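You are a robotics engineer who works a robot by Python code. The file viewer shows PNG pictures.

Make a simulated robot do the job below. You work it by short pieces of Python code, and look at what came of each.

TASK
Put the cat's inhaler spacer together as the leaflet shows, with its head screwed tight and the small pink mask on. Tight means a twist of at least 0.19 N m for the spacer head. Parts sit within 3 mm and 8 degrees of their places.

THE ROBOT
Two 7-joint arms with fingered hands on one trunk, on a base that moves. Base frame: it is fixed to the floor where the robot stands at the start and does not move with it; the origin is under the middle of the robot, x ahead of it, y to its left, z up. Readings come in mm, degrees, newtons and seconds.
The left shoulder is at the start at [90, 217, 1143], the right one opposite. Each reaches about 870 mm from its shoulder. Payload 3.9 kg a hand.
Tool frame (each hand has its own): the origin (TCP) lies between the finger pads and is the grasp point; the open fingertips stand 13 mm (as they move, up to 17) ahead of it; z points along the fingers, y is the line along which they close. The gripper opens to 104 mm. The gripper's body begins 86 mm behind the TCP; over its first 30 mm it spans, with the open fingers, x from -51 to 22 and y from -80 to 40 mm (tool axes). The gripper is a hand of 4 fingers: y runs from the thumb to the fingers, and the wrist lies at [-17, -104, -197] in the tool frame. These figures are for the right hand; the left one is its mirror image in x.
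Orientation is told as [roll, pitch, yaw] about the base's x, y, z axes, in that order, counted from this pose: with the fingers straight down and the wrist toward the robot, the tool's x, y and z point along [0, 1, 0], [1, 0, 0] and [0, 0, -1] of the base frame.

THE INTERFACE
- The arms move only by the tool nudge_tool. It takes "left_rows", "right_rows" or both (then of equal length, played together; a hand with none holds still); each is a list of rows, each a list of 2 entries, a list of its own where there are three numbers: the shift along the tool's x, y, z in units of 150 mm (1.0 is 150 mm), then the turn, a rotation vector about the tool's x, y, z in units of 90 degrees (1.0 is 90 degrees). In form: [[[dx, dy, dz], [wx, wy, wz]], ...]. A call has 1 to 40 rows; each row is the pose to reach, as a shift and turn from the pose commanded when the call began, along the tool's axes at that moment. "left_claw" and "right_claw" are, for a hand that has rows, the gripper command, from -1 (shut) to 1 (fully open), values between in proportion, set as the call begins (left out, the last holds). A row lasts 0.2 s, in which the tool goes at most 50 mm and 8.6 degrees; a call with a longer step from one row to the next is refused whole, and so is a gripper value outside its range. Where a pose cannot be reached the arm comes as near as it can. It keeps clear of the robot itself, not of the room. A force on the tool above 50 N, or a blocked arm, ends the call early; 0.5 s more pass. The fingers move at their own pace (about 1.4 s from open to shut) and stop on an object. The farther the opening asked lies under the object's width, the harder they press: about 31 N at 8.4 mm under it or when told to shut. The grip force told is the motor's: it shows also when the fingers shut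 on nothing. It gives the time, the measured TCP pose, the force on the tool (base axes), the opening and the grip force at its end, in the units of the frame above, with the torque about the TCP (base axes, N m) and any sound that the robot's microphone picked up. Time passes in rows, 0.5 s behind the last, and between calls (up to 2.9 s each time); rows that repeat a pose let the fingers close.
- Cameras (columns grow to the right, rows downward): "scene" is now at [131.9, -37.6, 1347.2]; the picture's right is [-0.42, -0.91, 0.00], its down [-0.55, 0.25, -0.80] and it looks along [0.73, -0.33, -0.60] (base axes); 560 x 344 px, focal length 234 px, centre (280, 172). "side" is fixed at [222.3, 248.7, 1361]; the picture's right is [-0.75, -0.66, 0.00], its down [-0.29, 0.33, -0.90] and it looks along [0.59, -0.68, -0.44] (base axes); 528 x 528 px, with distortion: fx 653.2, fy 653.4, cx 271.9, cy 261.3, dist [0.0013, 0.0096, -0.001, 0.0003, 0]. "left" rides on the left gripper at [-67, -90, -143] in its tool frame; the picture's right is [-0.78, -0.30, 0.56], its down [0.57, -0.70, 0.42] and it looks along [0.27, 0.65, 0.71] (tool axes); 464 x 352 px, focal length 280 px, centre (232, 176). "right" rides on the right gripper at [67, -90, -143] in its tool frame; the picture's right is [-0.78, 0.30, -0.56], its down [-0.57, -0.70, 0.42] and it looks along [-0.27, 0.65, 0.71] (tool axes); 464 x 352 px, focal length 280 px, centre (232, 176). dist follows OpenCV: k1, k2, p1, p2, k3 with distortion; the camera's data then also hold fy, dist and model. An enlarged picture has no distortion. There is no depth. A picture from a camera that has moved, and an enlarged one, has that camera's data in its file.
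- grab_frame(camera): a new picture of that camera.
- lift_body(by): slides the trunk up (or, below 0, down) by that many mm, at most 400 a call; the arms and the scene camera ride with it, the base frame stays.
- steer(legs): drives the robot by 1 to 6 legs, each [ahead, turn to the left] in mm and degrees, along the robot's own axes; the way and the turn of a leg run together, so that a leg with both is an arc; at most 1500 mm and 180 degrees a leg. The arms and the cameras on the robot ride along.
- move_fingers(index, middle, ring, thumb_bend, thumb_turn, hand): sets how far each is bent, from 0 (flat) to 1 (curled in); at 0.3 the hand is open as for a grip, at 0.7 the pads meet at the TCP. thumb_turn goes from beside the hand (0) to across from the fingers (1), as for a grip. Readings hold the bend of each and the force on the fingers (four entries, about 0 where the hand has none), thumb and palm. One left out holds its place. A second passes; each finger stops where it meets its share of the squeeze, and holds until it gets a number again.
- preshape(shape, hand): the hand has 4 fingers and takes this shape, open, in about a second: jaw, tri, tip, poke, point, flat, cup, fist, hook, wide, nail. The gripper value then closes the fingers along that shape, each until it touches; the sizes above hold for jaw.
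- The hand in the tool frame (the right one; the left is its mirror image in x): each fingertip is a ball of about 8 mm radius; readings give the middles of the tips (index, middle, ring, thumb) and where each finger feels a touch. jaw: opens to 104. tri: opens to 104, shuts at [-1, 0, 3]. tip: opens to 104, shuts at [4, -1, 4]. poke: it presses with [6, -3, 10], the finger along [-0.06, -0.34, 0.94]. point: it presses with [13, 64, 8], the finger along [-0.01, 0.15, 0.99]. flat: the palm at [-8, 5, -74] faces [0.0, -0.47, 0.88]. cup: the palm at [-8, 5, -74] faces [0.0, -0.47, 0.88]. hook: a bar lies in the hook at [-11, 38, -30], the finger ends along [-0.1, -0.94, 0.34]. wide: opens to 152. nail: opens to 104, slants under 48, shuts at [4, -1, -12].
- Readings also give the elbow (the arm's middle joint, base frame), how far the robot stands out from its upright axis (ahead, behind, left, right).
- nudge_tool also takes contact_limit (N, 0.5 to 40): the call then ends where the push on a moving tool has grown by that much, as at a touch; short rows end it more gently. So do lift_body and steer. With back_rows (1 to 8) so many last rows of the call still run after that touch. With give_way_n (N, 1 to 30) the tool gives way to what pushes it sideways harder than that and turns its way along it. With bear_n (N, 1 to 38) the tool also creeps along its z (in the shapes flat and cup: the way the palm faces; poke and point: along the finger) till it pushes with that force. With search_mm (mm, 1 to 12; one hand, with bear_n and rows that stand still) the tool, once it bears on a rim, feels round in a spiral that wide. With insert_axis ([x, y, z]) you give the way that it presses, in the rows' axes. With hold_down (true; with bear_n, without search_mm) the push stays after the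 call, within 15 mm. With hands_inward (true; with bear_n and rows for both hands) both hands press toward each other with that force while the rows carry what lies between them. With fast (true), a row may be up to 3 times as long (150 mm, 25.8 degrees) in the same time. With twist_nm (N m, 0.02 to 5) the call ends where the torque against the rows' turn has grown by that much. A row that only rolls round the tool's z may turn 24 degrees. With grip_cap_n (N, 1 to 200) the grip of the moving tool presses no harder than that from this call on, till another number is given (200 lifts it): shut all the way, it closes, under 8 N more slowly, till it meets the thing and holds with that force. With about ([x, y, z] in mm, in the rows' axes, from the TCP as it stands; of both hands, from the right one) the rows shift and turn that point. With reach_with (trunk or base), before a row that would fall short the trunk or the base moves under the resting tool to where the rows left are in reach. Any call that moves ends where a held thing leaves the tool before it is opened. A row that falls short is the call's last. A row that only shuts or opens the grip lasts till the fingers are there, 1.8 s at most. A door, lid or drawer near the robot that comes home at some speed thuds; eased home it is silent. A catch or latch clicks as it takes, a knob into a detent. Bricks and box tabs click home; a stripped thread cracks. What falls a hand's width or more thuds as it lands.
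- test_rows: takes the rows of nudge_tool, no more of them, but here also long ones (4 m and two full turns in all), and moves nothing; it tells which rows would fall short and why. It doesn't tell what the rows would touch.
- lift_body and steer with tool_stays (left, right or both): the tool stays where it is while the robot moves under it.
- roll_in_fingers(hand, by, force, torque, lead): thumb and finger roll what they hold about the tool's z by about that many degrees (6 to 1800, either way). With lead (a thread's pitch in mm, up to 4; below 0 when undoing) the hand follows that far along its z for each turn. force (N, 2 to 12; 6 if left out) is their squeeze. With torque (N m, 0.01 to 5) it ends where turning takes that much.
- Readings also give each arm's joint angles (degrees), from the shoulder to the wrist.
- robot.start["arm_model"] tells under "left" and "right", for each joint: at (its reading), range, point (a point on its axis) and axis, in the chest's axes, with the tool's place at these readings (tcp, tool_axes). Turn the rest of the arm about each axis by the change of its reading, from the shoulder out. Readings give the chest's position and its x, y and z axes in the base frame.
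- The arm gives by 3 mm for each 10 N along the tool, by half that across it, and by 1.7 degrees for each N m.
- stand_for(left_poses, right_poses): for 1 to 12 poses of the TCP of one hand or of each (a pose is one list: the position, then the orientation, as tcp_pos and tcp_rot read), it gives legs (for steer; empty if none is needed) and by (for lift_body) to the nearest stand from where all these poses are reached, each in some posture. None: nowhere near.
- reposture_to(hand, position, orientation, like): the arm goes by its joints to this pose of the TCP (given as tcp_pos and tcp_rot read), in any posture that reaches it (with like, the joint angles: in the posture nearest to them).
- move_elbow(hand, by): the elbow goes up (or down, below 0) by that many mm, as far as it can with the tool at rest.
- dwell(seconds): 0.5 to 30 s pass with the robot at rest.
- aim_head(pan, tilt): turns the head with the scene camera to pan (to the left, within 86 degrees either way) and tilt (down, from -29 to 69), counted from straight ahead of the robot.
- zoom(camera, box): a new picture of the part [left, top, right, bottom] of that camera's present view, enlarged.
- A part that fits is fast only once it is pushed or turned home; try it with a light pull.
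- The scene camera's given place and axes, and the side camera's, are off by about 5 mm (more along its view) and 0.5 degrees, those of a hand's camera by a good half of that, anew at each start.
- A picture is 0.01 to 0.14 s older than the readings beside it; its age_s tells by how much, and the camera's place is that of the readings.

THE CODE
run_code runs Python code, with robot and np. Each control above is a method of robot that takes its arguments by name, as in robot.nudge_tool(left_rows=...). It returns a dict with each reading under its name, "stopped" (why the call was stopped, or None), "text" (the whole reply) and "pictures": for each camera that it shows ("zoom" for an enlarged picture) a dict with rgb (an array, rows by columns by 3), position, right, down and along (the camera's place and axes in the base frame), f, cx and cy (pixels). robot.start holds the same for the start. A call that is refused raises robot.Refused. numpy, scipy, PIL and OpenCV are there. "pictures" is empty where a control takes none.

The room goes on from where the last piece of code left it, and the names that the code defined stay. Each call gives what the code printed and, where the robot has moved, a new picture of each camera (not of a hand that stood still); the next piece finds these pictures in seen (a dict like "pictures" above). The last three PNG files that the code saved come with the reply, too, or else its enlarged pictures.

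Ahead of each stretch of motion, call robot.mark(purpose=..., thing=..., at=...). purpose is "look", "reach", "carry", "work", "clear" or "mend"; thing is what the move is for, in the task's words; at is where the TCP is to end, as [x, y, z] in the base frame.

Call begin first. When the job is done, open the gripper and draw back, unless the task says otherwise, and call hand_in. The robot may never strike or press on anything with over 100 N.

Request:
begin()

```text
The code runs in /workdir/runs/start0.
t: 0.0
left_tcp_pos: [621.4, 27.0, 1126.2]
left_tcp_rot: [-0.1, 0.1, -0.1]
left_wrist_force: [0.4, 0.0, 0.3]
left_wrist_torque: [-0.03, -0.02, -0.04]
left_gripper_width: 103.7
left_gripper_force: 0.1
left_shape: jaw
left_bend: [0.3, 0.3, 0.3, 0.3, 0.98]
left_finger forces: [0.0, 0.1, 0.0, 0.1, 0.0, 0.0]
left_fingertips: [[-12.0, 58.7, 3.3], [11.2, 60.1, 4.6], [34.1, 60.4, 0.8], [-0.3, -59.6, 1.2]]
left_joint angles: [93.7, 46.8, -54.7, 79.1, -111.7, 90.2, -131.0]
left_elbow: [352.1, 324.8, 1211.1]
right_tcp_pos: [475.9, -375.5, 1109.0]
right_tcp_rot: [0.0, 0.0, 0.1]
right_wrist_force: [0.0, 0.0, -0.3]
right_wrist_torque: [0.01, 0.02, 0.01]
right_gripper_width: 103.2
right_gripper_force: 0.1
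right_shape: jaw
right_bend: [0.3, 0.3, 0.3, 0.3, 0.98]
right_finger forces: [0.1, 0.0, 0.0, 0.0, 0.0, 0.0]
right_fingertips: [[12.4, 58.0, 2.7], [-11.5, 59.8, 4.0], [-34.8, 58.6, 0.4], [0.4, -59.8, 1.5]]
right_joint angles: [2.6, 85.3, 30.0, 126.7, 83.8, -88.9, 34.8]
right_elbow: [99.8, -512.4, 1120.0]
trunk travel left (down, up): [-575.0, 365.0]
robot x, y, heading: [-0.8, -2.9, -0.0]
stands out: [699.0, 240.0, 398.0, 582.0]
chest position: [-0.1, 0.7, 1121.7]
chest axes: [[1.0, 0.0, -0.0002], [0.0, 1.0, 0.0001], [0.0002, -0.0001, 1.0]]
head pan, tilt: [-24.6, 36.8]
at 0 s; pictures: scene, right, left, side
```

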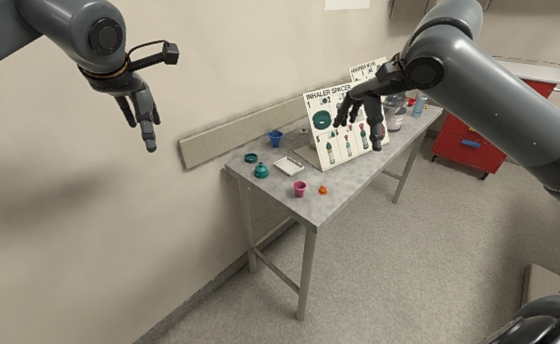

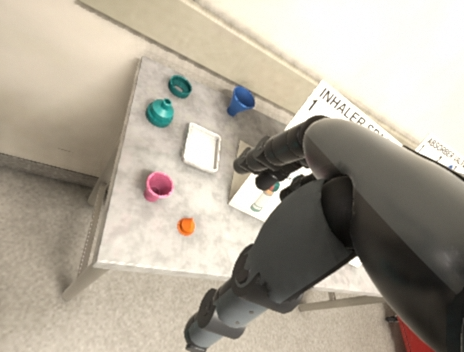

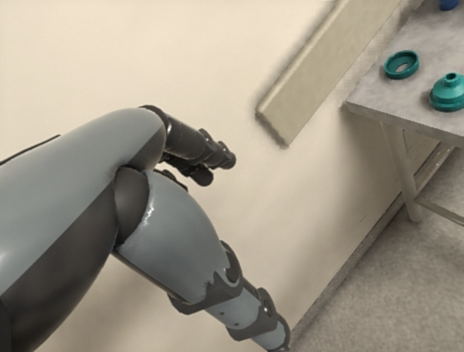

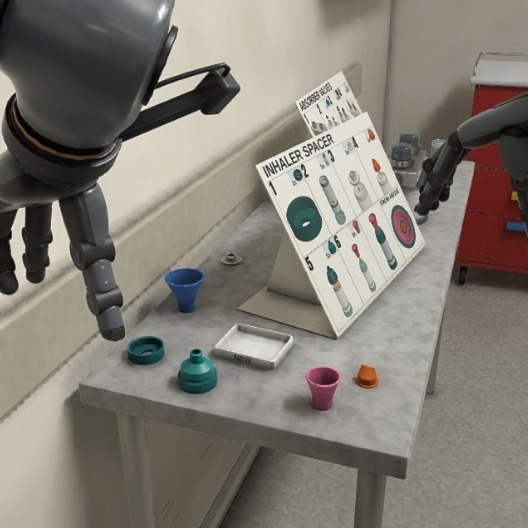

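```python
from PIL import Image
import cv2
print(robot.start.keys())
print(robot.start['arm_model'])
def save(p,name):
    Image.fromarray(np.array(p['rgb']).astype(np.uint8)).save(name)
r=robot.zoom(camera='side',box=[250,105,435,345]); p=r['pictures']['zoom']; print({k:v for k,v in p.items() if k!='rgb'}, p['rgb'].shape); save(p,'z1.png')
r=robot.zoom(camera='side',box=[110,230,400,430]); p=r['pictures']['zoom']; save(p,'z2.png')
r=robot.zoom(camera='scene',box=[295,75,395,175]); p=r['pictures']['zoom']; save(p,'z3.png')
```

```text
dict_keys(['stopped', 'text', 't', 'left_tcp_pos', 'left_tcp_rot', 'left_wrist_force', 'left_wrist_torque', 'left_gripper_width', 'left_gripper_force', 'left_shape', 'left_bend', 'left_finger forces', 'left_fingertips', 'left_joint angles', 'left_elbow', 'right_tcp_pos', 'right_tcp_rot', 'right_wrist_force', 'right_wrist_torque', 'right_gripper_width', 'right_gripper_force', 'right_shape', 'right_bend', 'right_finger forces', 'right_fingertips', 'right_joint angles', 'right_elbow', 'trunk travel left (down, up)', 'robot x, y, heading', 'stands out', 'chest position', 'chest axes', 'head pan, tilt', 'pictures', 'arm_model'])
{'left': {'at': [93.71, 46.77, -54.65, 79.05, -111.74, 90.22, -131.03], 'range': [[-66.0, 170.0], [-23.0, 147.0], [-147.0, 147.0], [2.0, 144.0], [-164.0, 164.0], [-115.0, 115.0], [-172.0, 172.0]], 'point': [[69.8, 153.7, 0.1], [90.3, 216.7, 21.0], [165.6, 256.2, 38.3], [352.1, 322.8, 89.6], [432.4, 258.7, 136.8], [516.4, 43.6, 201.2], [549.5, 43.6, 157.3]], 'axis': [[0.0001, -0.9554, -0.2954], [-0.0649, -0.2948, 0.9534], [-0.8678, -0.4551, -0.1997], [0.338, -0.2457, -0.9085], [-0.5225, 0.7539, -0.3982], [0.602, 0.657, 0.4539], [-0.6018, -0.0003, 0.7986]], 'slides': [False, False, False, False, False, False, False], 'tcp':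 [620.9, 26.8, 4.7], 'tool_axes': [[-0.0008, 1.0, -0.0001], [1.0, 0.0008, 0.0], [0.0, -0.0001, -1.0]]}, 'right': {'at': [2.57, 85.29, 30.01, 126.73, 83.77, -88.88, 34.84], 'range': [[-66.0, 170.0], [-23.0, 147.0], [-147.0, 147.0], [2.0, 144.0], [-164.0, 164.0], [-115.0, 115.0], [-172.0, 172.0]], 'point': [[69.8, -153.4, 0.1], [70.7, -222.9, 0.1], [72.2, -309.4, -7.0], [100.7, -512.0, -7.5], [188.8, -473.9, 52.2], [371.5, -391.8, 184.1], [404.6, -391.8, 140.2]], 'axis': [[-0.0001, -0.9553, 0.2956], [-0.999, -0.0132, -0.043], [0.0167, -0.9965, -0.0817], [-0.5358, -0.0779, 0.8408], [0.6666, 0.5722, 0.4778], [0.4571, -0.8201, 0.3443], [0.6018, 0.0001, -0.7986]], 'slides': [False, False, False, False, False, False, False], 'tcp': [475.9, -375.0, -12.5], 'tool_axes': [[-0.001, 1.0, -0.0006], [1.0, 0.001, 0.0], [0.0, -0.0006, -1.0]]}}
{'position': array([ 222.3,  248.7, 1361. ]), 'right': array([-0.7546, -0.6562,  0.    ]), 'down': array([-0.286 ,  0.3288, -0.9001]), 'along': array([ 0.5906, -0.6792, -0.4358]), 'f': 1437.9, 'cx': 108.5, 'cy': 343.6, 'age_s': 0.113} (528, 528, 3)
at 0 s; pictures: z1.png, z2.png, z3.png
```

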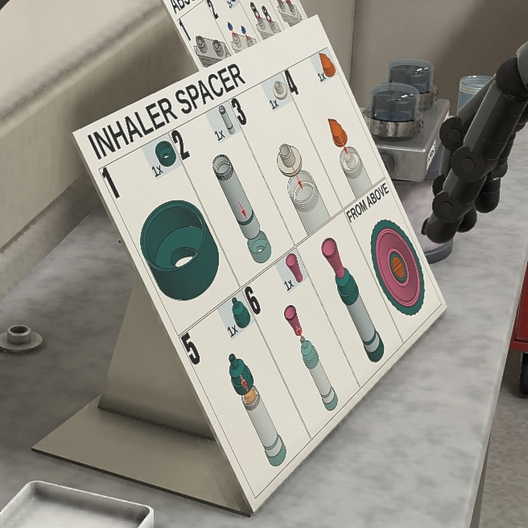

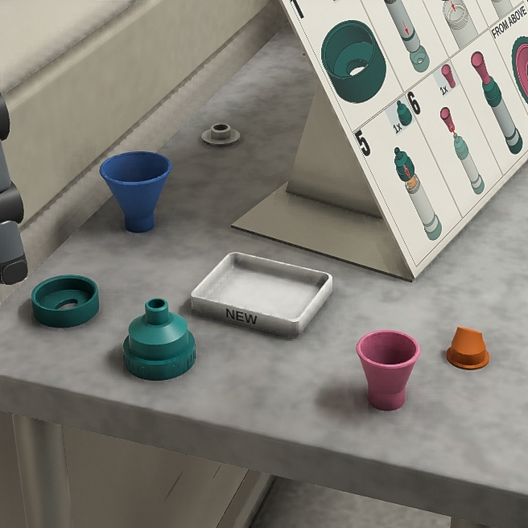

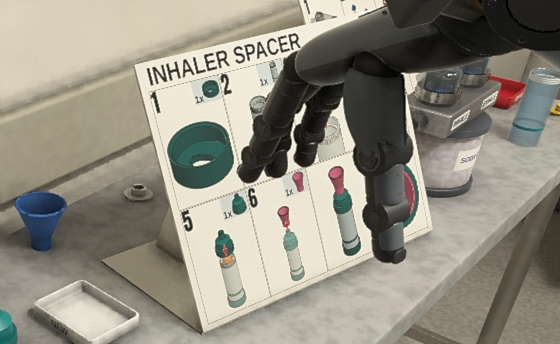

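```python
def zoom(cam,box,name,scale=1):
    r=robot.zoom(camera=cam,box=box); p=r['pictures']['zoom']
    im=Image.fromarray(np.array(p['rgb']).astype(np.uint8))
    if scale!=1: im=im.resize((int(im.width*scale),int(im.height*scale)),Image.LANCZOS)
    im.save(name); return p
zoom('side',[270,140,360,255],'z1.png',1.8)
zoom('side',[325,115,415,220],'z2.png',1.8)
zoom('side',[295,195,430,335],'z3.png',1.8)
```

```text
at 0 s; pictures: z1.png, z2.png, z3.png
```

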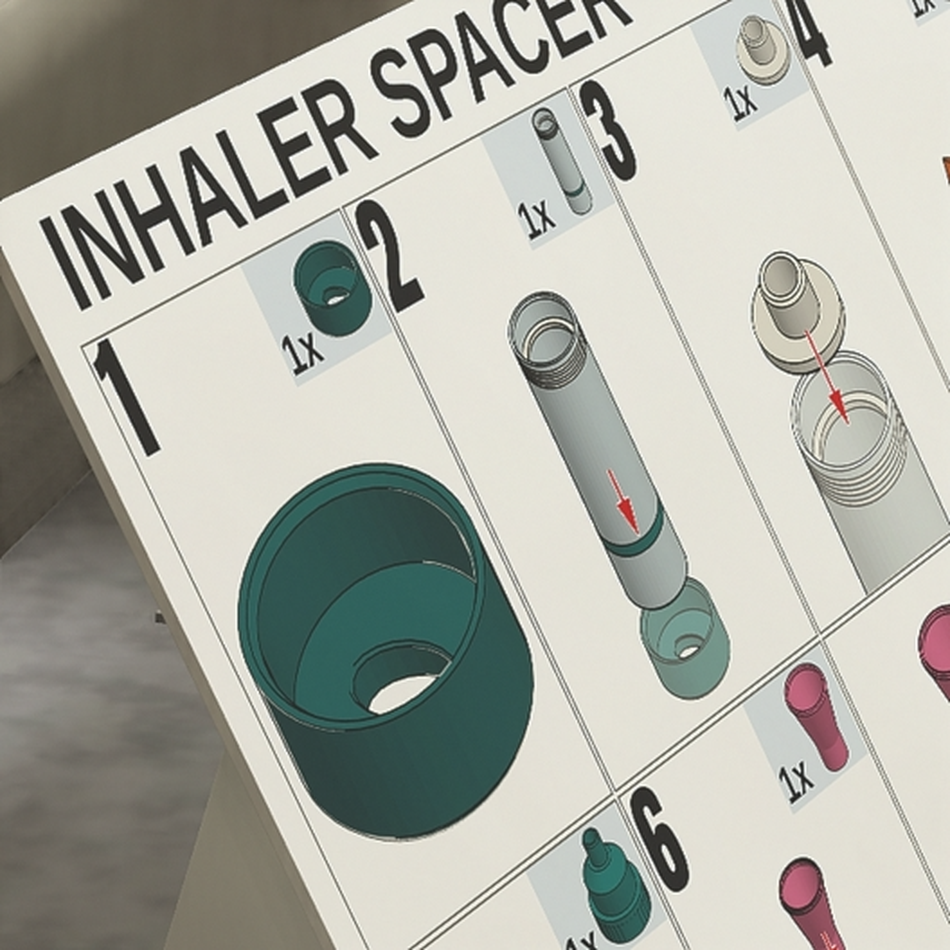

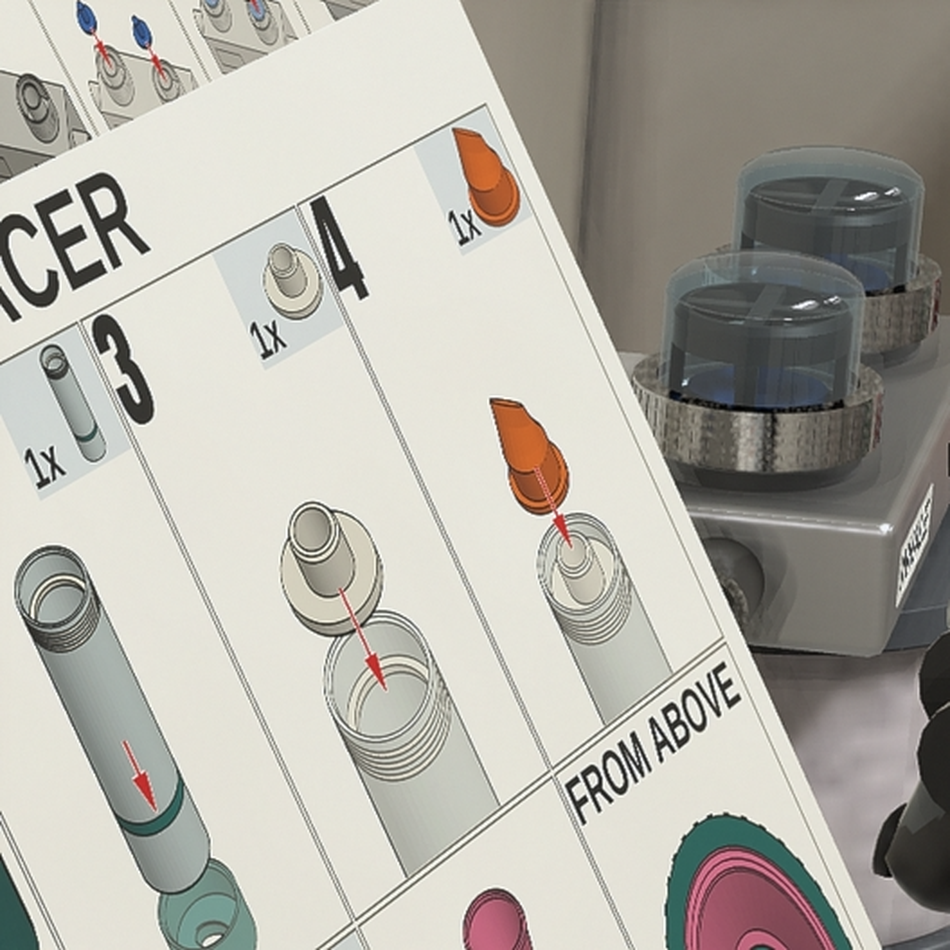

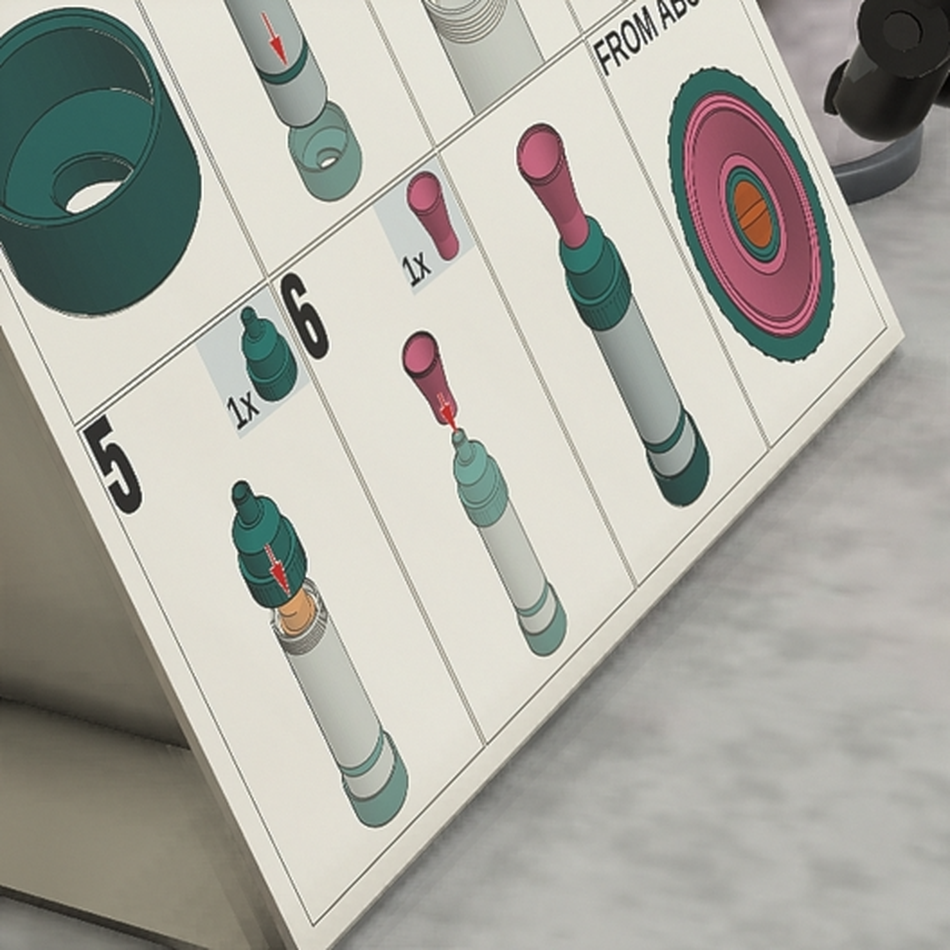

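```python
zoom('scene',[335,50,465,140],'z1.png',1.8)
zoom('side',[370,110,480,240],'z2.png',1.8)
zoom('right',[120,50,320,250],'z3.png',1.8)
```

```text
at 0 s; pictures: z1.png, z2.png, z3.png
```

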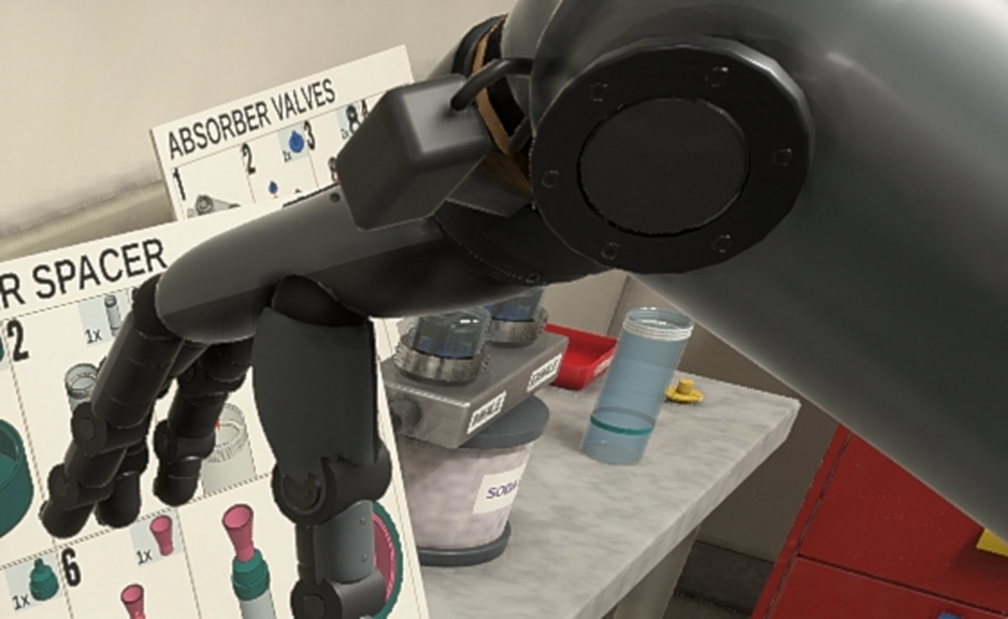

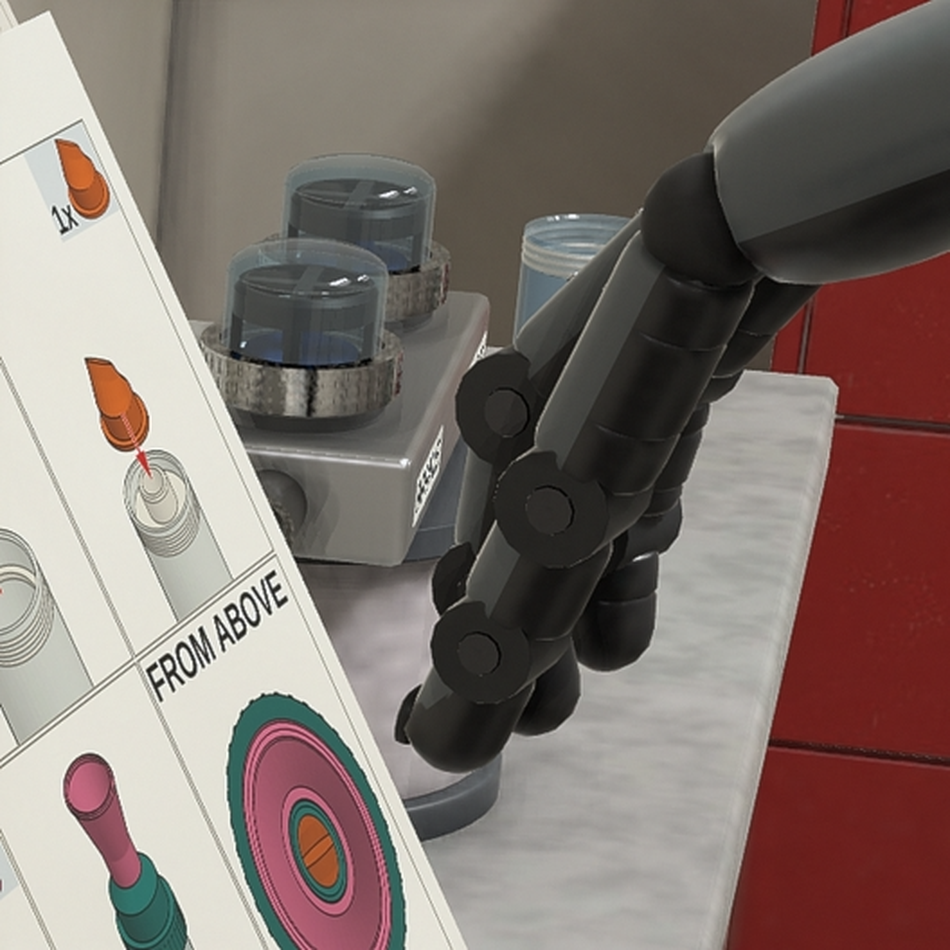

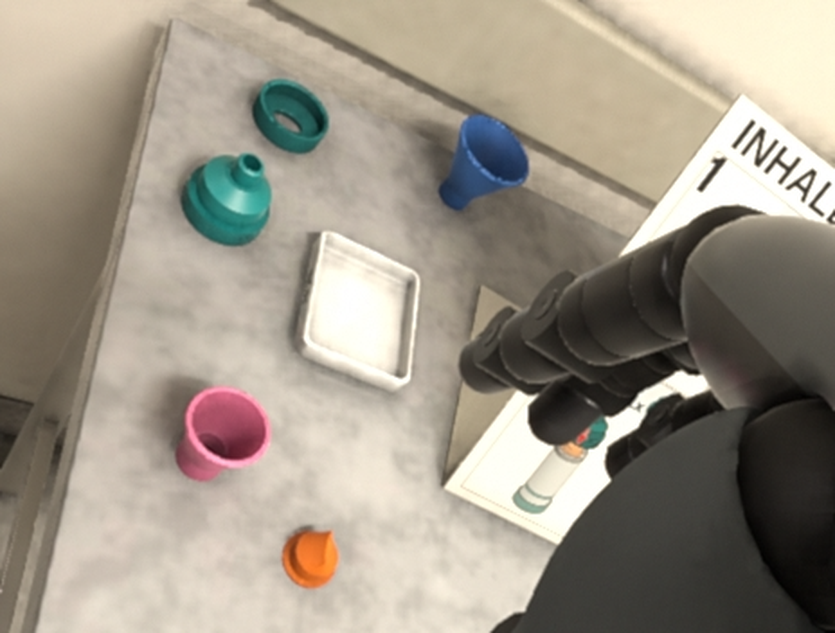

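```python
S=robot.start['pictures']
for k in S: print(k,{a:b for a,b in S[k].items() if a!='rgb'})
def ray(p,u,v):
    fy=p.get('fy',p['f'])
    d=np.array(p['along'])+np.array(p['right'])*(u-p['cx'])/p['f']+np.array(p['down'])*(v-p['cy'])/fy
    return np.array(p['position'],float),d/np.linalg.norm(d)
def proj(p,X):
    d=np.array(X,float)-np.array(p['position']); z=d@np.array(p['along'])
    return np.stack([p['cx']+p['f']*(d@np.array(p['right']))/z, p['cy']+p.get('fy',p['f'])*(d@np.array(p['down']))/z],-1)
def tri(*rays):
    A=np.zeros((3,3));b=np.zeros(3)
    for o,d in rays:
        M=np.eye(3)-np.outer(d,d);A+=M;b+=M@o
    X=np.linalg.solve(A,b)
    return X,[round(float(np.linalg.norm(np.cross(X-o,d))),1) for o,d in rays]
def onz(p,u,v,z):
    o,d=ray(p,u,v); return o+d*(z-o[2])/d[2]
np.set_printoptions(precision=1,suppress=True)
for nm,obs in {'orange':[('side',367,381),('right',186,226),('scene',323,191)],
 'headtop':[('side',196,353),('right',167,101),('left',451,76),('scene',262,164)],
 'corner near wall':[('side',79,384),('right',143,55),('left',346,101),('scene',225,166)],
 'corner near front':[('side',407,459),('right',96,263),('scene',317,228)],
 'pinktop':[('side',323,375),('right',159,184),('scene',300,185)],
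 'base top':[('side',146,345),('right',180,85),('left',401,62),('scene',251,157)],
 'bluetop':[('side',184,277),('right',244,98),('scene',275,134)]}.items():
    print(nm,tri(*[ray(S[c],u,v) for c,u,v in obs]))
```

```text
scene {'position': array([ 131.9,  -37.6, 1347.2]), 'right': array([-0.4165, -0.9091,  0.    ]), 'down': array([-0.5451,  0.2498, -0.8003]), 'along': array([ 0.7275, -0.3333, -0.5996]), 'f': 234.2, 'cx': 280.0, 'cy': 172.0, 'age_s': 0.045}
right {'position': array([ 386.2, -308.9, 1251.8]), 'right': array([ 0.2983, -0.7756,  0.5563]), 'down': array([-0.7009, -0.5736, -0.4239]), 'along': array([ 0.6479, -0.2635, -0.7146]), 'f': 279.5, 'cx': 232.0, 'cy': 176.0, 'age_s': 0.025}
left {'position': array([ 530.9,  -41.8, 1270. ]), 'right': array([-0.2968, -0.7756, -0.5572]), 'down': array([-0.702 ,  0.5727, -0.4233]), 'along': array([ 0.6474,  0.2655, -0.7144]), 'f': 279.5, 'cx': 232.0, 'cy': 176.0, 'age_s': 0.044}
side {'position': array([ 222.3,  248.7, 1361. ]), 'right': array([-0.7546, -0.6562,  0.    ]), 'down': array([-0.286 ,  0.3288, -0.9001]), 'along': array([ 0.5906, -0.6792, -0.4358]), 'f': 653.2, 'cx': 271.9, 'cy': 261.3, 'fy': 653.4, 'dist': array([ 0.0013,  0.0096, -0.001 ,  0.0003,  0.    ]), 'model': 'radial', 'age_s': 0.113}
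orange (array([ 633. , -433.8,  792.1]), [4.6, 0.6, 4.9])
headtop (array([ 814.9, -272.2,  842.8]), [5.4, 3.0, 3.0, 4.6])
corner near wall (array([ 949. , -158.7,  784.4]), [2.9, 2.8, 3.0, 1.9])
corner near front (array([ 506.7, -334.7,  784.7]), [1.2, 2.0, 2.7])
pinktop (array([ 646.9, -345.8,  841.4]), [2.6, 1.6, 3.9])
base top (array([ 923.8, -266.6,  810.2]), [3.7, 3.5, 3.5, 3.4])
bluetop (array([ 990. , -405.4,  851.8]), [3.3, 3.1, 6.2])
at 0 s; pictures: none, as the robot has not moved
```

```python
ZT=785
def P(c,u,v,z=ZT): return onz(S[c],u,v,z)
print('tube base',P('scene',335+612/1008*130,50+452/1008*130))
print('yellow',P('scene',335+685/1008*130,50+395/1008*130))
print('far front corner',P('scene',335+798/1008*130,50+402/1008*130), P('side',370+835/950*110,110+380/950*110))
print('seat',P('side',231,260),P('scene',295+138/560*161,75+194/344*100))
print('leaflet corners',P('side',337,338),P('side',425,243),P('side',237,315))
print('soda',P('scene',335+450/1008*130,50+545/1008*130))
print('tray',P('side',214,358),P('side',276,370),P('side',293,345),P('side',236,334))
print('blue',P('side',186,309),'pink',P('side',323,405),'head',P('side',197,383),'base',P('side',146,355),'orange',P('side',367,383))
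zoom('side',[205,235,255,285],'z1.png',1.3)
zoom('scene',[395,75,455,125],'z2.png',1.6)
zoom('scene',[380,0,560,344],'z3.png',1.6)
```

```text
tube base [ 1070.5 -1393.6   785. ]
yellow [ 1137.2 -1559.    785. ]
far front corner [ 1084.8 -1632.8   785. ] [ 1047.4 -1609.1   785. ]
seat [1069.6 -599.   785. ] [1016.1 -755.9  785. ]
leaflet corners [ 734.9 -502.3  785. ] [ 813.9 -932.8  785. ] [ 908.6 -448.6  785. ]
soda [  991.8 -1137.3   785. ]
tray [ 845.  -330.7  785. ] [ 751.8 -369.7  785. ] [ 775.8 -439.3  785. ] [ 867.4 -403.2  785. ]
blue [ 990.6 -404.7  785. ] pink [ 648.3 -349.5  785. ] head [ 817.8 -269.3  785. ] base [ 931.  -266.8  785. ] orange [ 630.3 -432.3  785. ]
at 0 s; pictures: z1.png, z2.png, z3.png
```

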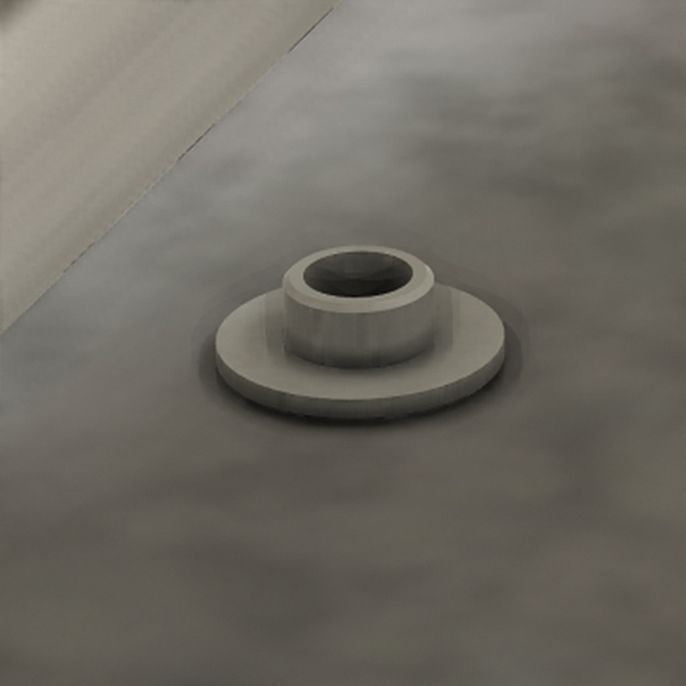

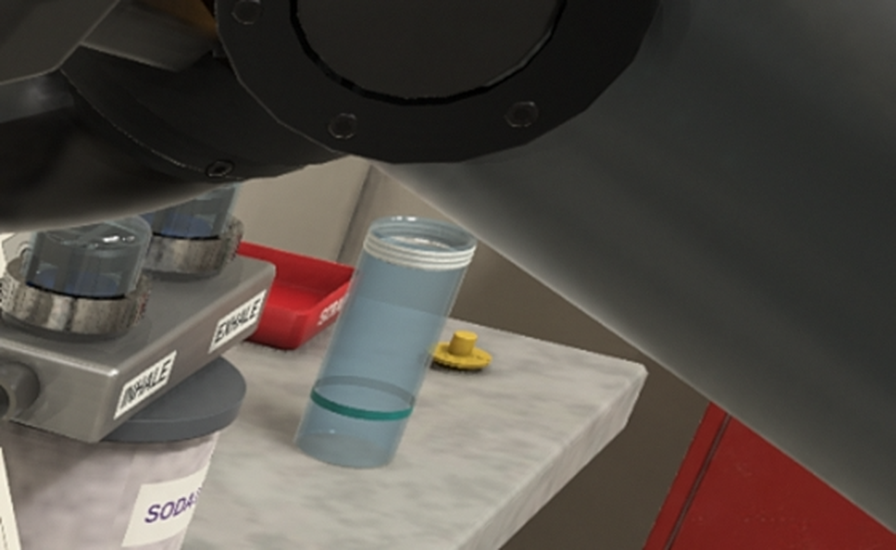

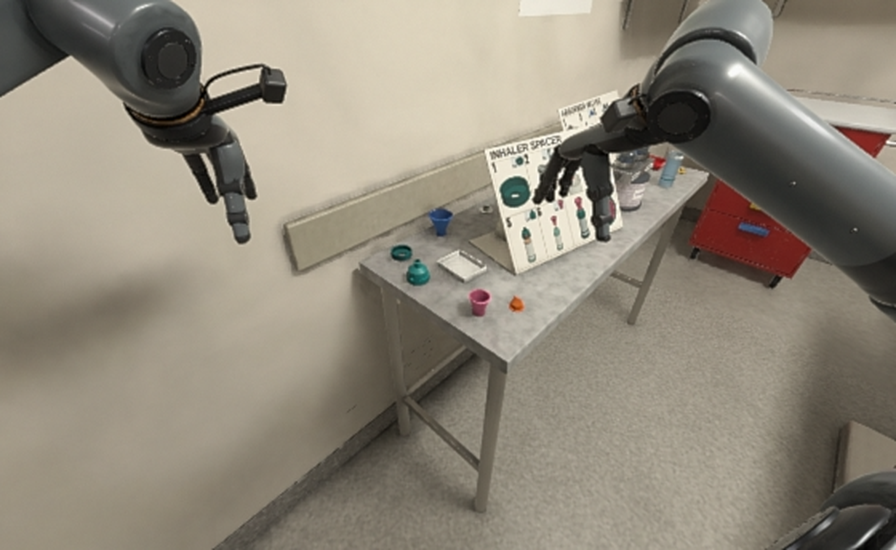

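```python
from PIL import ImageDraw
def zg(cam,box,name,W=1000,grid=50):
    r=robot.zoom(camera=cam,box=box); p=dict(r['pictures']['zoom'])
    return showp(p,name,W,grid)
def showp(p,name,W=1000,grid=50):
    p=dict(p)
    im=Image.fromarray(np.array(p['rgb']).astype(np.uint8)); s=W/im.width
    im=im.resize((W,int(round(im.height*s))),Image.LANCZOS)
    q=dict(p); q['f']=p['f']*s; q['cx']=p['cx']*s; q['cy']=p['cy']*s
    if 'fy' in p: q['fy']=p['fy']*s
    q['rgb']=np.array(im)
    if grid:
        d=ImageDraw.Draw(im)
        for x in range(0,im.width,100): d.line([(x,0),(x,8)],fill=(255,0,0)); d.text((x+2,8),str(x),fill=(255,0,0))
        for y in range(0,im.height,100): d.line([(0,y),(8,y)],fill=(255,0,0)); d.text((10,y),str(y),fill=(255,0,0))
    im.save(name); return q
A=zg('side',[170,60,470,360],'z1.png')
B=zg('scene',[165,50,405,200],'z2.png',1200)
Cc=zg('right',[60,0,464,300],'z3.png',1100)
```

```text
at 0 s; pictures: z1.png, z2.png, z3.png
```

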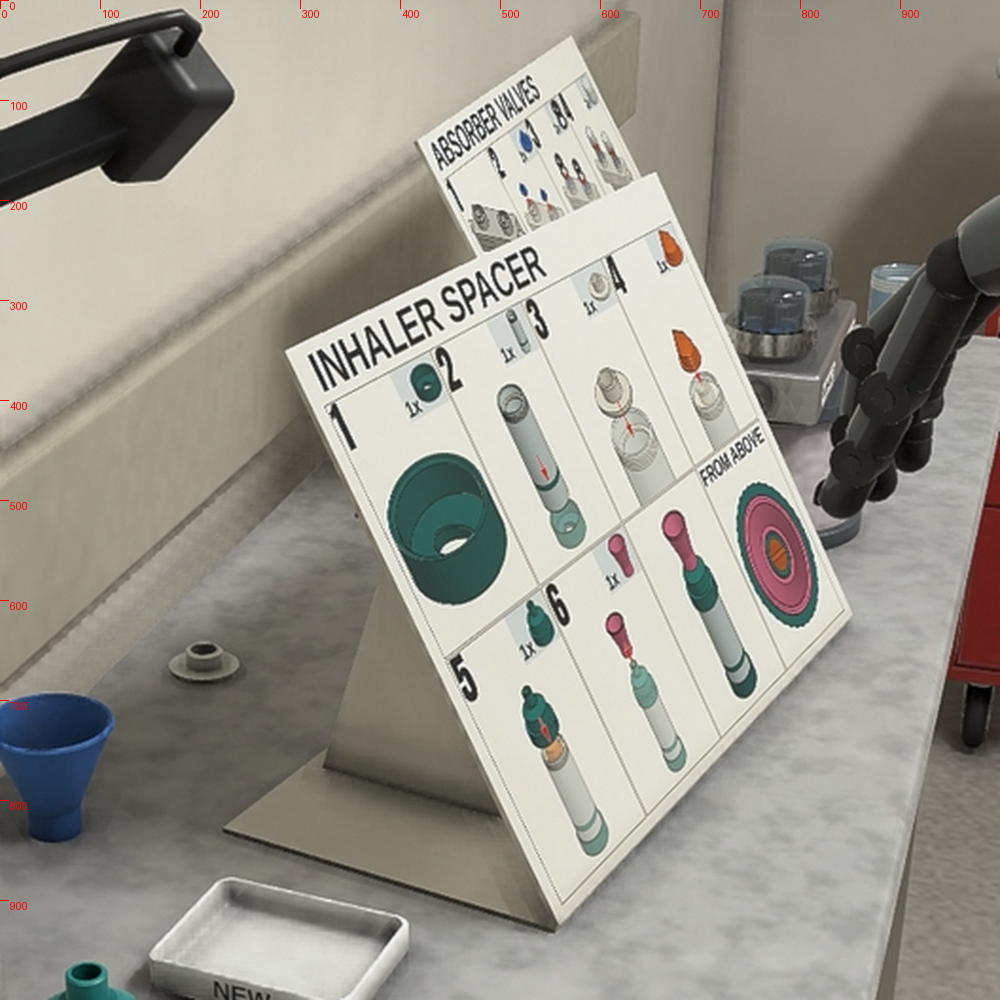

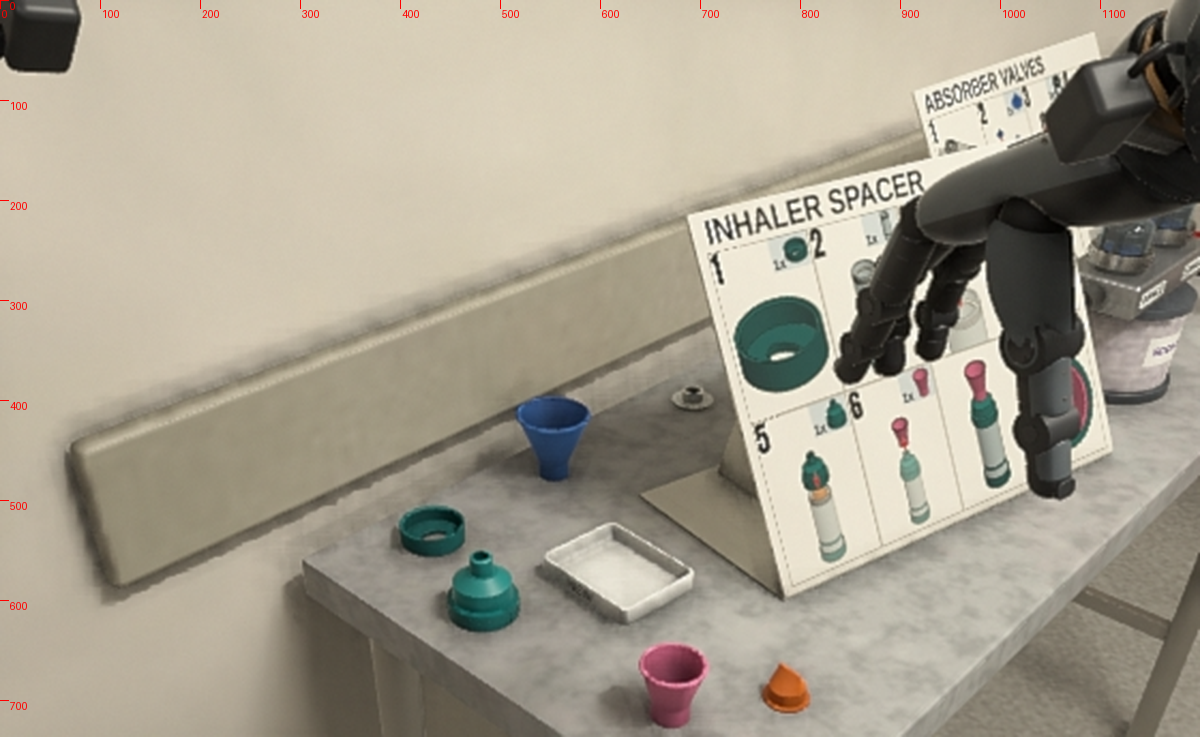

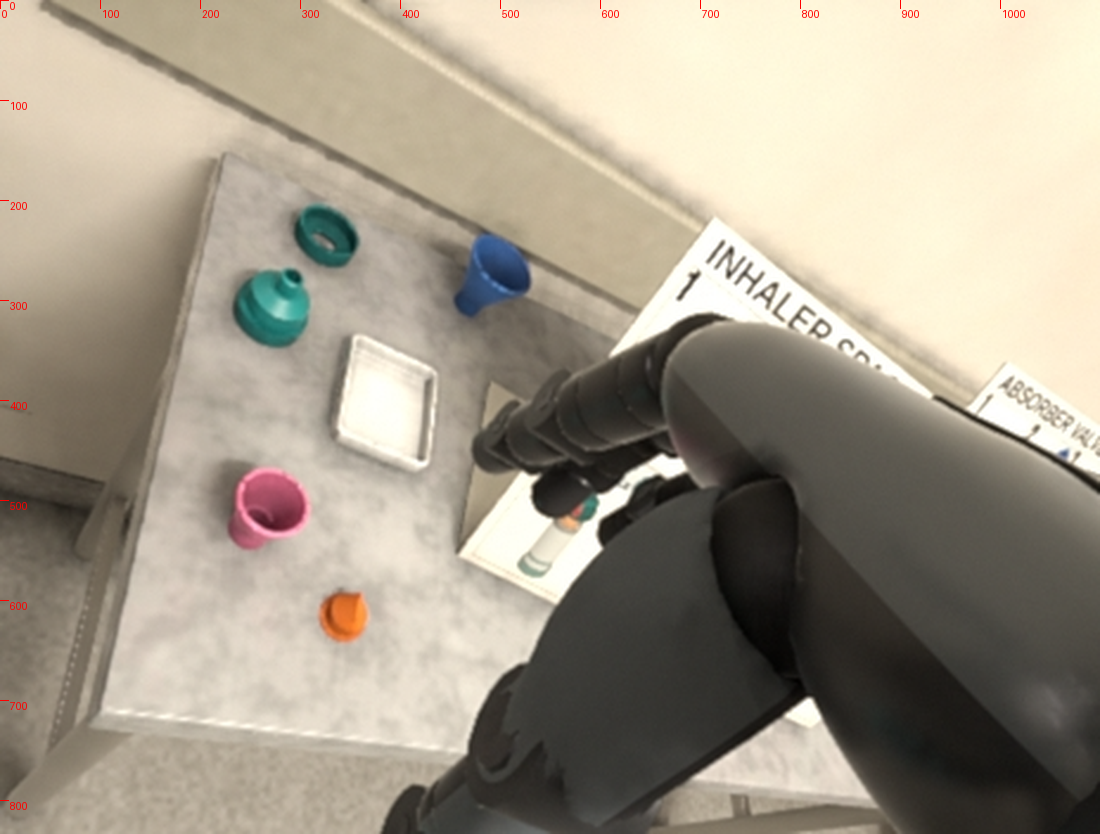

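```python
TH=np.radians(22.7); C0=np.array([507.,-335.,0]); ea=np.array([np.cos(TH),np.sin(TH),0]); eb=np.array([np.sin(TH),-np.cos(TH),0])
def T(X): X=np.array(X,float); return np.array([(X-C0)@ea,(X-C0)@eb,X[2]])
def W(a,b,z): return C0+a*ea+b*eb+np.array([0,0,z])
for nm,rs in {'leaf top near':[ray(A,287,351),ray(B,689,215),ray(Cc,714,218)],
 'leaf bot near':[ray(A,558,928),ray(B,785,598),ray(Cc,458,553)],
 'leaf bot far':[ray(A,852,616),ray(B,1112,452),ray(Cc,818,724)],
 'stand back':[ray(A,222,829),ray(B,640,495),ray(Cc,491,382)],
 'leaf2 top near':[ray(A,419,140),ray(B,914,91),ray(Cc,1006,362)],
 'leaf2 top far':[ray(A,570,37),ray(B,1094,33)],
 'seat top':[ray(A,204,648),ray(B,692,389)],
 'rail low corner':[ray(B,120,585),ray(Cc,48,3),ray(S['left'],287,146)],
 'rail top corner':[ray(B,85,448),ray(S['left'],260,112)],
 'corner wall':[ray(B,303,562),ray(Cc,224,153),ray(S['left'],346,101),ray(S['side'],79,384)],
 }.items():
    X,e=tri(*rs); print(nm,X,T(X),e)
X=onz(A,657,173,1030); print('leaf top far',T(X))
for nm,X in {'front edge':onz(A,893,890,785),'front edge2':onz(A,960,490,785),'far corner':[1047,-1609,785],'tube':[1070,-1394,785],'soda':[992,-1137,785],'robot':[0,0,0]}.items(): print(nm,T(X))
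```

```text
leaf top near [ 876.9 -468.8 1058.4] [ 289.7  266.2 1058.4] [3.4, 5.1, 2.0]
leaf bot near [ 730.2 -494.7  794.2] [144.3 233.4 794.2] [4.1, 3.7, 1.3]
leaf bot far [ 820.4 -939.6  780.6] [ 55.8 678.7 780.6] [5.9, 1.2, 6.3]
stand back [ 923.1 -463.3  789.4] [334.4 279.  789.4] [3.6, 4.6, 1.1]
leaf2 top near [1116.6 -859.8 1057.9] [ 359.9  719.4 1057.9] [3.4, 5.8, 3.5]
leaf2 top far [ 1317.5 -1308.2  1042.8] [ 372.2 1210.6 1042.8] [2.7, 2.7]
seat top [1072.2 -602.2  799.7] [418.4 464.6 799.7] [4.2, 4.2]
rail low corner [901.4 -16.2 836. ] [ 486.9 -141.9  836. ] [5.8, 5.8, 3.1]
rail top corner [875.8 -19.1 971.2] [ 462.1 -149.1  971.2] [2.4, 2.4]
corner wall [ 947.6 -158.4  786.9] [474.6   7.1 786.9] [5.3, 3.0, 2.6, 4.1]
leaf top far [ 215.   781.8 1030. ]
front edge [ -7.3 328.  785. ]
front edge2 [  0.1 911.4 785. ]
far corner [   6.5 1383.7  785. ]
tube [ 110.7 1194.2  785. ]
soda [137.9 927.  785. ]
robot [-338.4 -504.7    0. ]
at 0 s; pictures: none, as the robot has not moved
```

```python
Z1=zg('side',[120,320,230,410],'z1.png')
Z2=zg('side',[295,340,390,420],'z2.png')
Z3=zg('side',[190,225,278,313],'z3.png')
```

```text
at 0 s; pictures: z1.png, z2.png, z3.png
```

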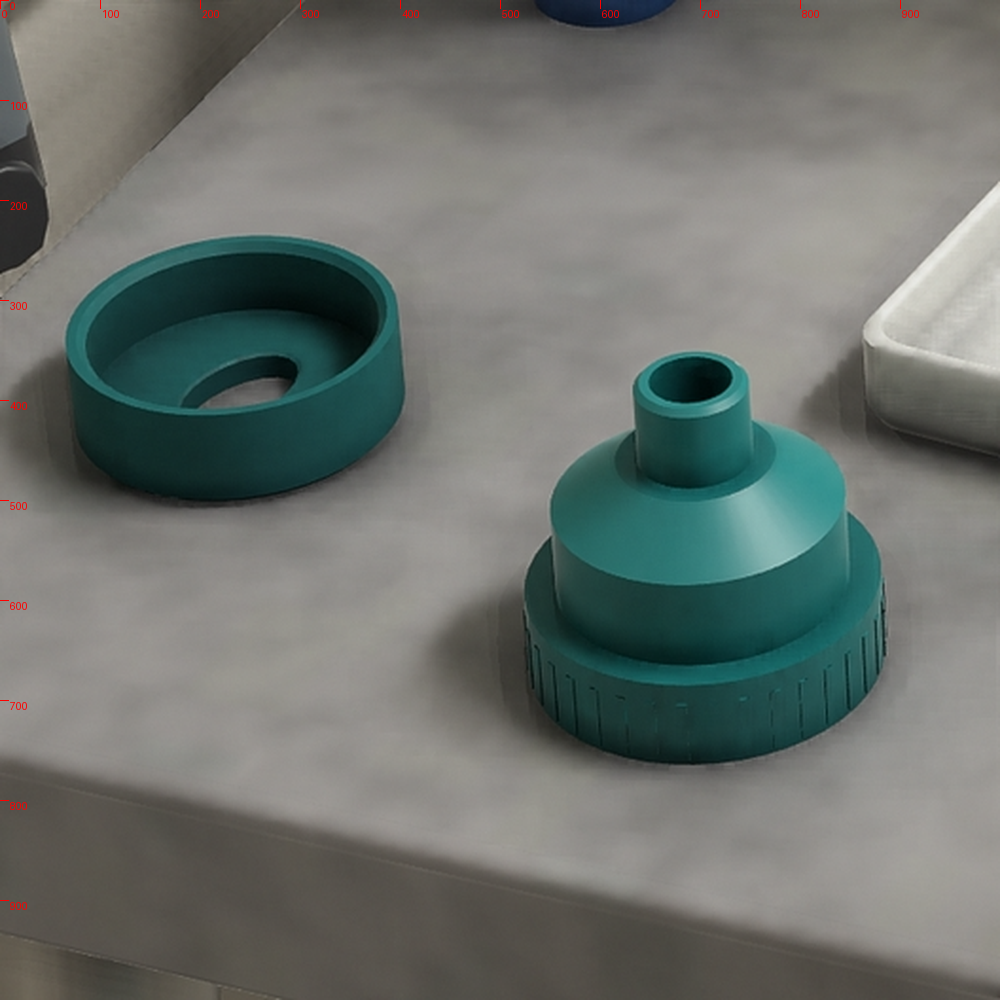

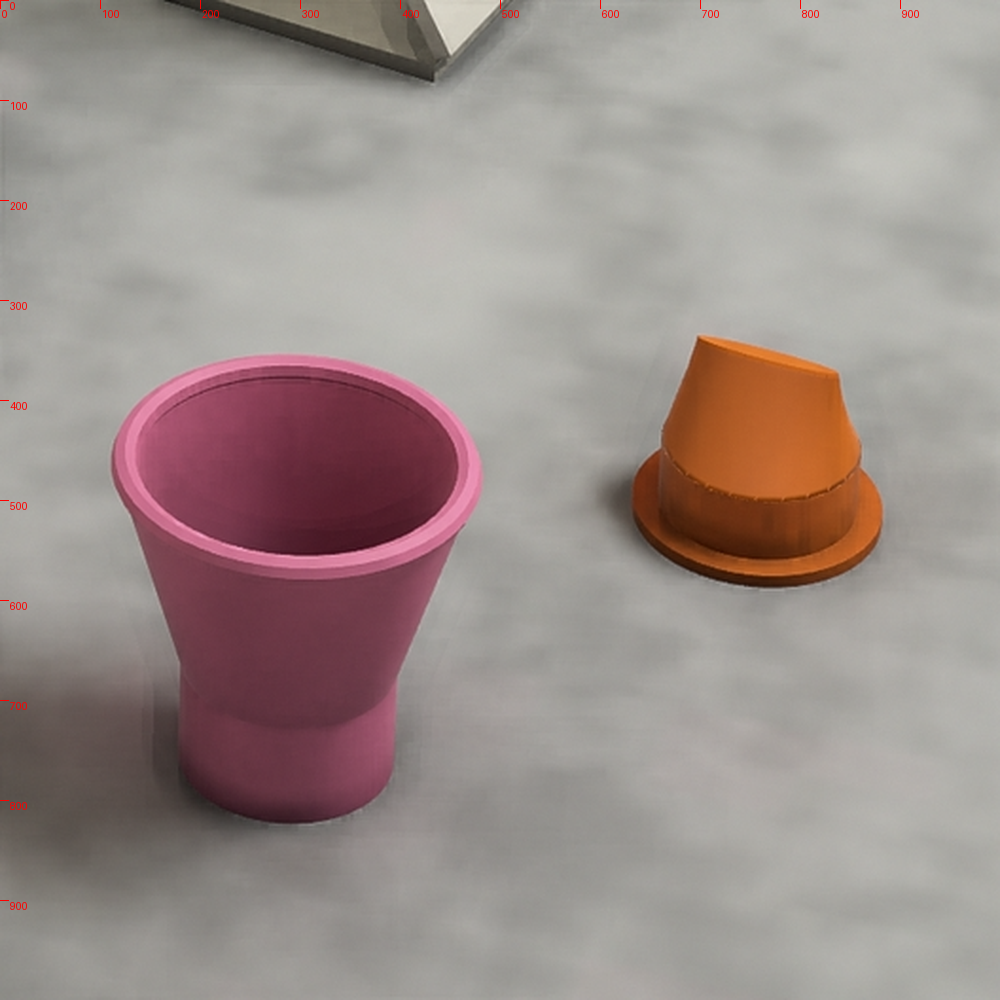

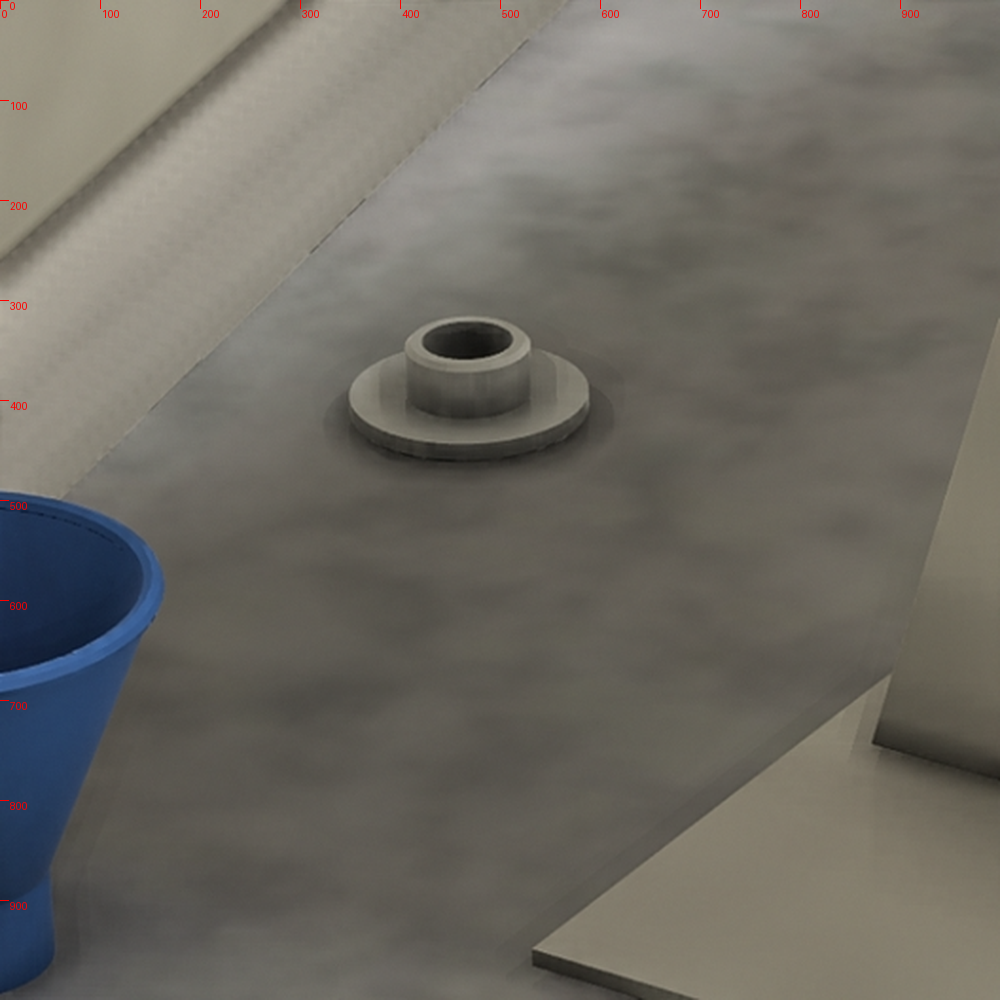

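```python
from scipy.optimize import least_squares
def circ(p,pts,z):
    X=np.array([onz(p,u,v,z)[:2] for u,v in pts])
    A_=np.c_[2*X,np.ones(len(X))]; s=np.linalg.lstsq(A_,(X**2).sum(1),rcond=None)[0]
    c=s[:2]; r=np.sqrt(s[2]+c@c); return c,r,np.abs(np.linalg.norm(X-c,axis=1)-r).max()
def revolve(p,rings,z0=ZT):
    # first ring is at z0; the others have free heights; common axis
    c,r,_=circ(p,rings[0],z0); n=len(rings)
    def f(x):
        o=[]
        for i,pts in enumerate(rings):
            z=z0 if i==0 else x[2+n+i-1]
            for u,v in pts: o.append(np.linalg.norm(onz(p,u,v,z)[:2]-x[:2])-x[2+i])
        return o
    zs=[]
    for pts in rings[1:]:
        zz=np.arange(z0,z0+250,1.); zs.append(zz[np.argmin([np.linalg.norm(circ(p,pts,z)[0]-c) for z in zz])])
    s=least_squares(f,np.r_[c,[r]*n,zs]); x=s.x
    return dict(c=x[:2],d=2*x[2:2+n],h=np.r_[0,x[2+n:]-z0],res=round(float(np.abs(s.fun).max()),2))
print('base',revolve(Z1,[[(77,440),(110,478),(210,499),(300,486),(380,445),(404,400)],[(66,338),(120,270),(255,236),(360,255),(398,302),(350,378),(210,416),(110,400)],[(87,345),(140,280),(255,253),(350,272),(378,320),(330,378),(210,408),(120,390)]]))
print('head',revolve(Z1,[[(527,680),(580,738),(690,764),(800,745),(870,697),(887,650)],[(526,595),(580,660),(700,686),(810,662),(884,575),(850,515)],[(551,505),(600,568),(700,585),(800,556),(846,490),(810,438)],[(633,385),(660,412),(700,417),(749,382),(700,353)],[(649,381),(690,403),(733,378),(695,358)]]))
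print('pink',revolve(Z2,[[(180,765),(220,808),(290,823),(360,805),(393,765)],[(112,462),(170,385),(295,353),(420,385),(482,468),(430,545),(300,572),(170,540)],[(181,668),(230,715),(300,727),(360,712),(396,675)]]))
print('orange',revolve(Z2,[[(633,510),(680,565),(770,587),(850,565),(882,520)],[(661,440),(700,485),(780,499),(835,487),(861,452)],[(632,497),(680,554),(770,576),(850,554),(882,510)]]))
print('seat',revolve(Z3,[[(351,412),(390,447),(470,458),(550,445),(589,412)],[(349,395),(390,432),(470,443),(550,430),(589,395),(545,353),(395,355)],[(405,347),(430,366),(470,372),(510,365),(531,347),(470,317)],[(421,340),(467,359),(513,340),(467,322)]]))
for z in (805,810,815): print(z,onz(Z2,699,338,z),onz(Z2,838,374,z))
```

```text
base {'c': array([ 931.3, -267.9]), 'd': array([56.3, 56.1, 48.6]), 'h': array([ 0. , 16.6, 15.6]), 'res': 0.43}
head {'c': array([ 818.6, -272. ]), 'd': array([58. , 56.6, 46.6, 18.1, 12.9]), 'h': array([ 0. , 14.5, 30.1, 51.6, 52.4]), 'res': 0.76}
pink {'c': array([ 650.3, -350. ]), 'd': array([28.5, 47.7, 28.6]), 'h': array([ 0. , 47.1, 15.6]), 'res': 0.93}
orange {'c': array([ 633.2, -436. ]), 'd': array([34.5, 27.7, 34.5]), 'h': array([ 0. , 11.8,  1.8]), 'res': 0.4}
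seat {'c': array([1066.5, -597. ]), 'd': array([42.8, 42.1, 22.7, 15.9]), 'h': array([ 0. ,  2.7, 12.2, 12.9]), 'res': 0.5}
805 [ 647.2 -440.8  805. ] [ 627.8 -446.3  805. ]
810 [ 643.4 -434.6  810. ] [ 624.2 -440.   810. ]
815 [ 639.6 -428.4  815. ] [ 620.5 -433.8  815. ]
at 0 s; pictures: none, as the robot has not moved
```

```python
F=zg('scene',[280,130,560,344],'z1.png',1200)
G=zg('scene',[400,40,560,190],'z2.png',1200)
for nm,(u,v) in {'leg front':(301,319),'leg wall':(252,272),'leg far':(395,202),'cart l':(433,161),'cart r':(484,179),'beige':(521,308),'wall floor':(135,342),'wall floor2':(247,262)}.items():
    print(nm,T(P('scene',u,v,0)))
```

```text
leg front [39.5 36.1  0. ]
leg wall [422.6  37.4   0. ]
leg far [  17.2 1240.     0. ]
cart l [ -36.1 2102.2    0. ]
cart r [-468.7 2099.3    0. ]
beige [-800.8  884.5    0. ]
wall floor [ 570.5 -592.     0. ]
wall floor2 [496.3  61.    0. ]
at 0 s; pictures: z1.png, z2.png
```

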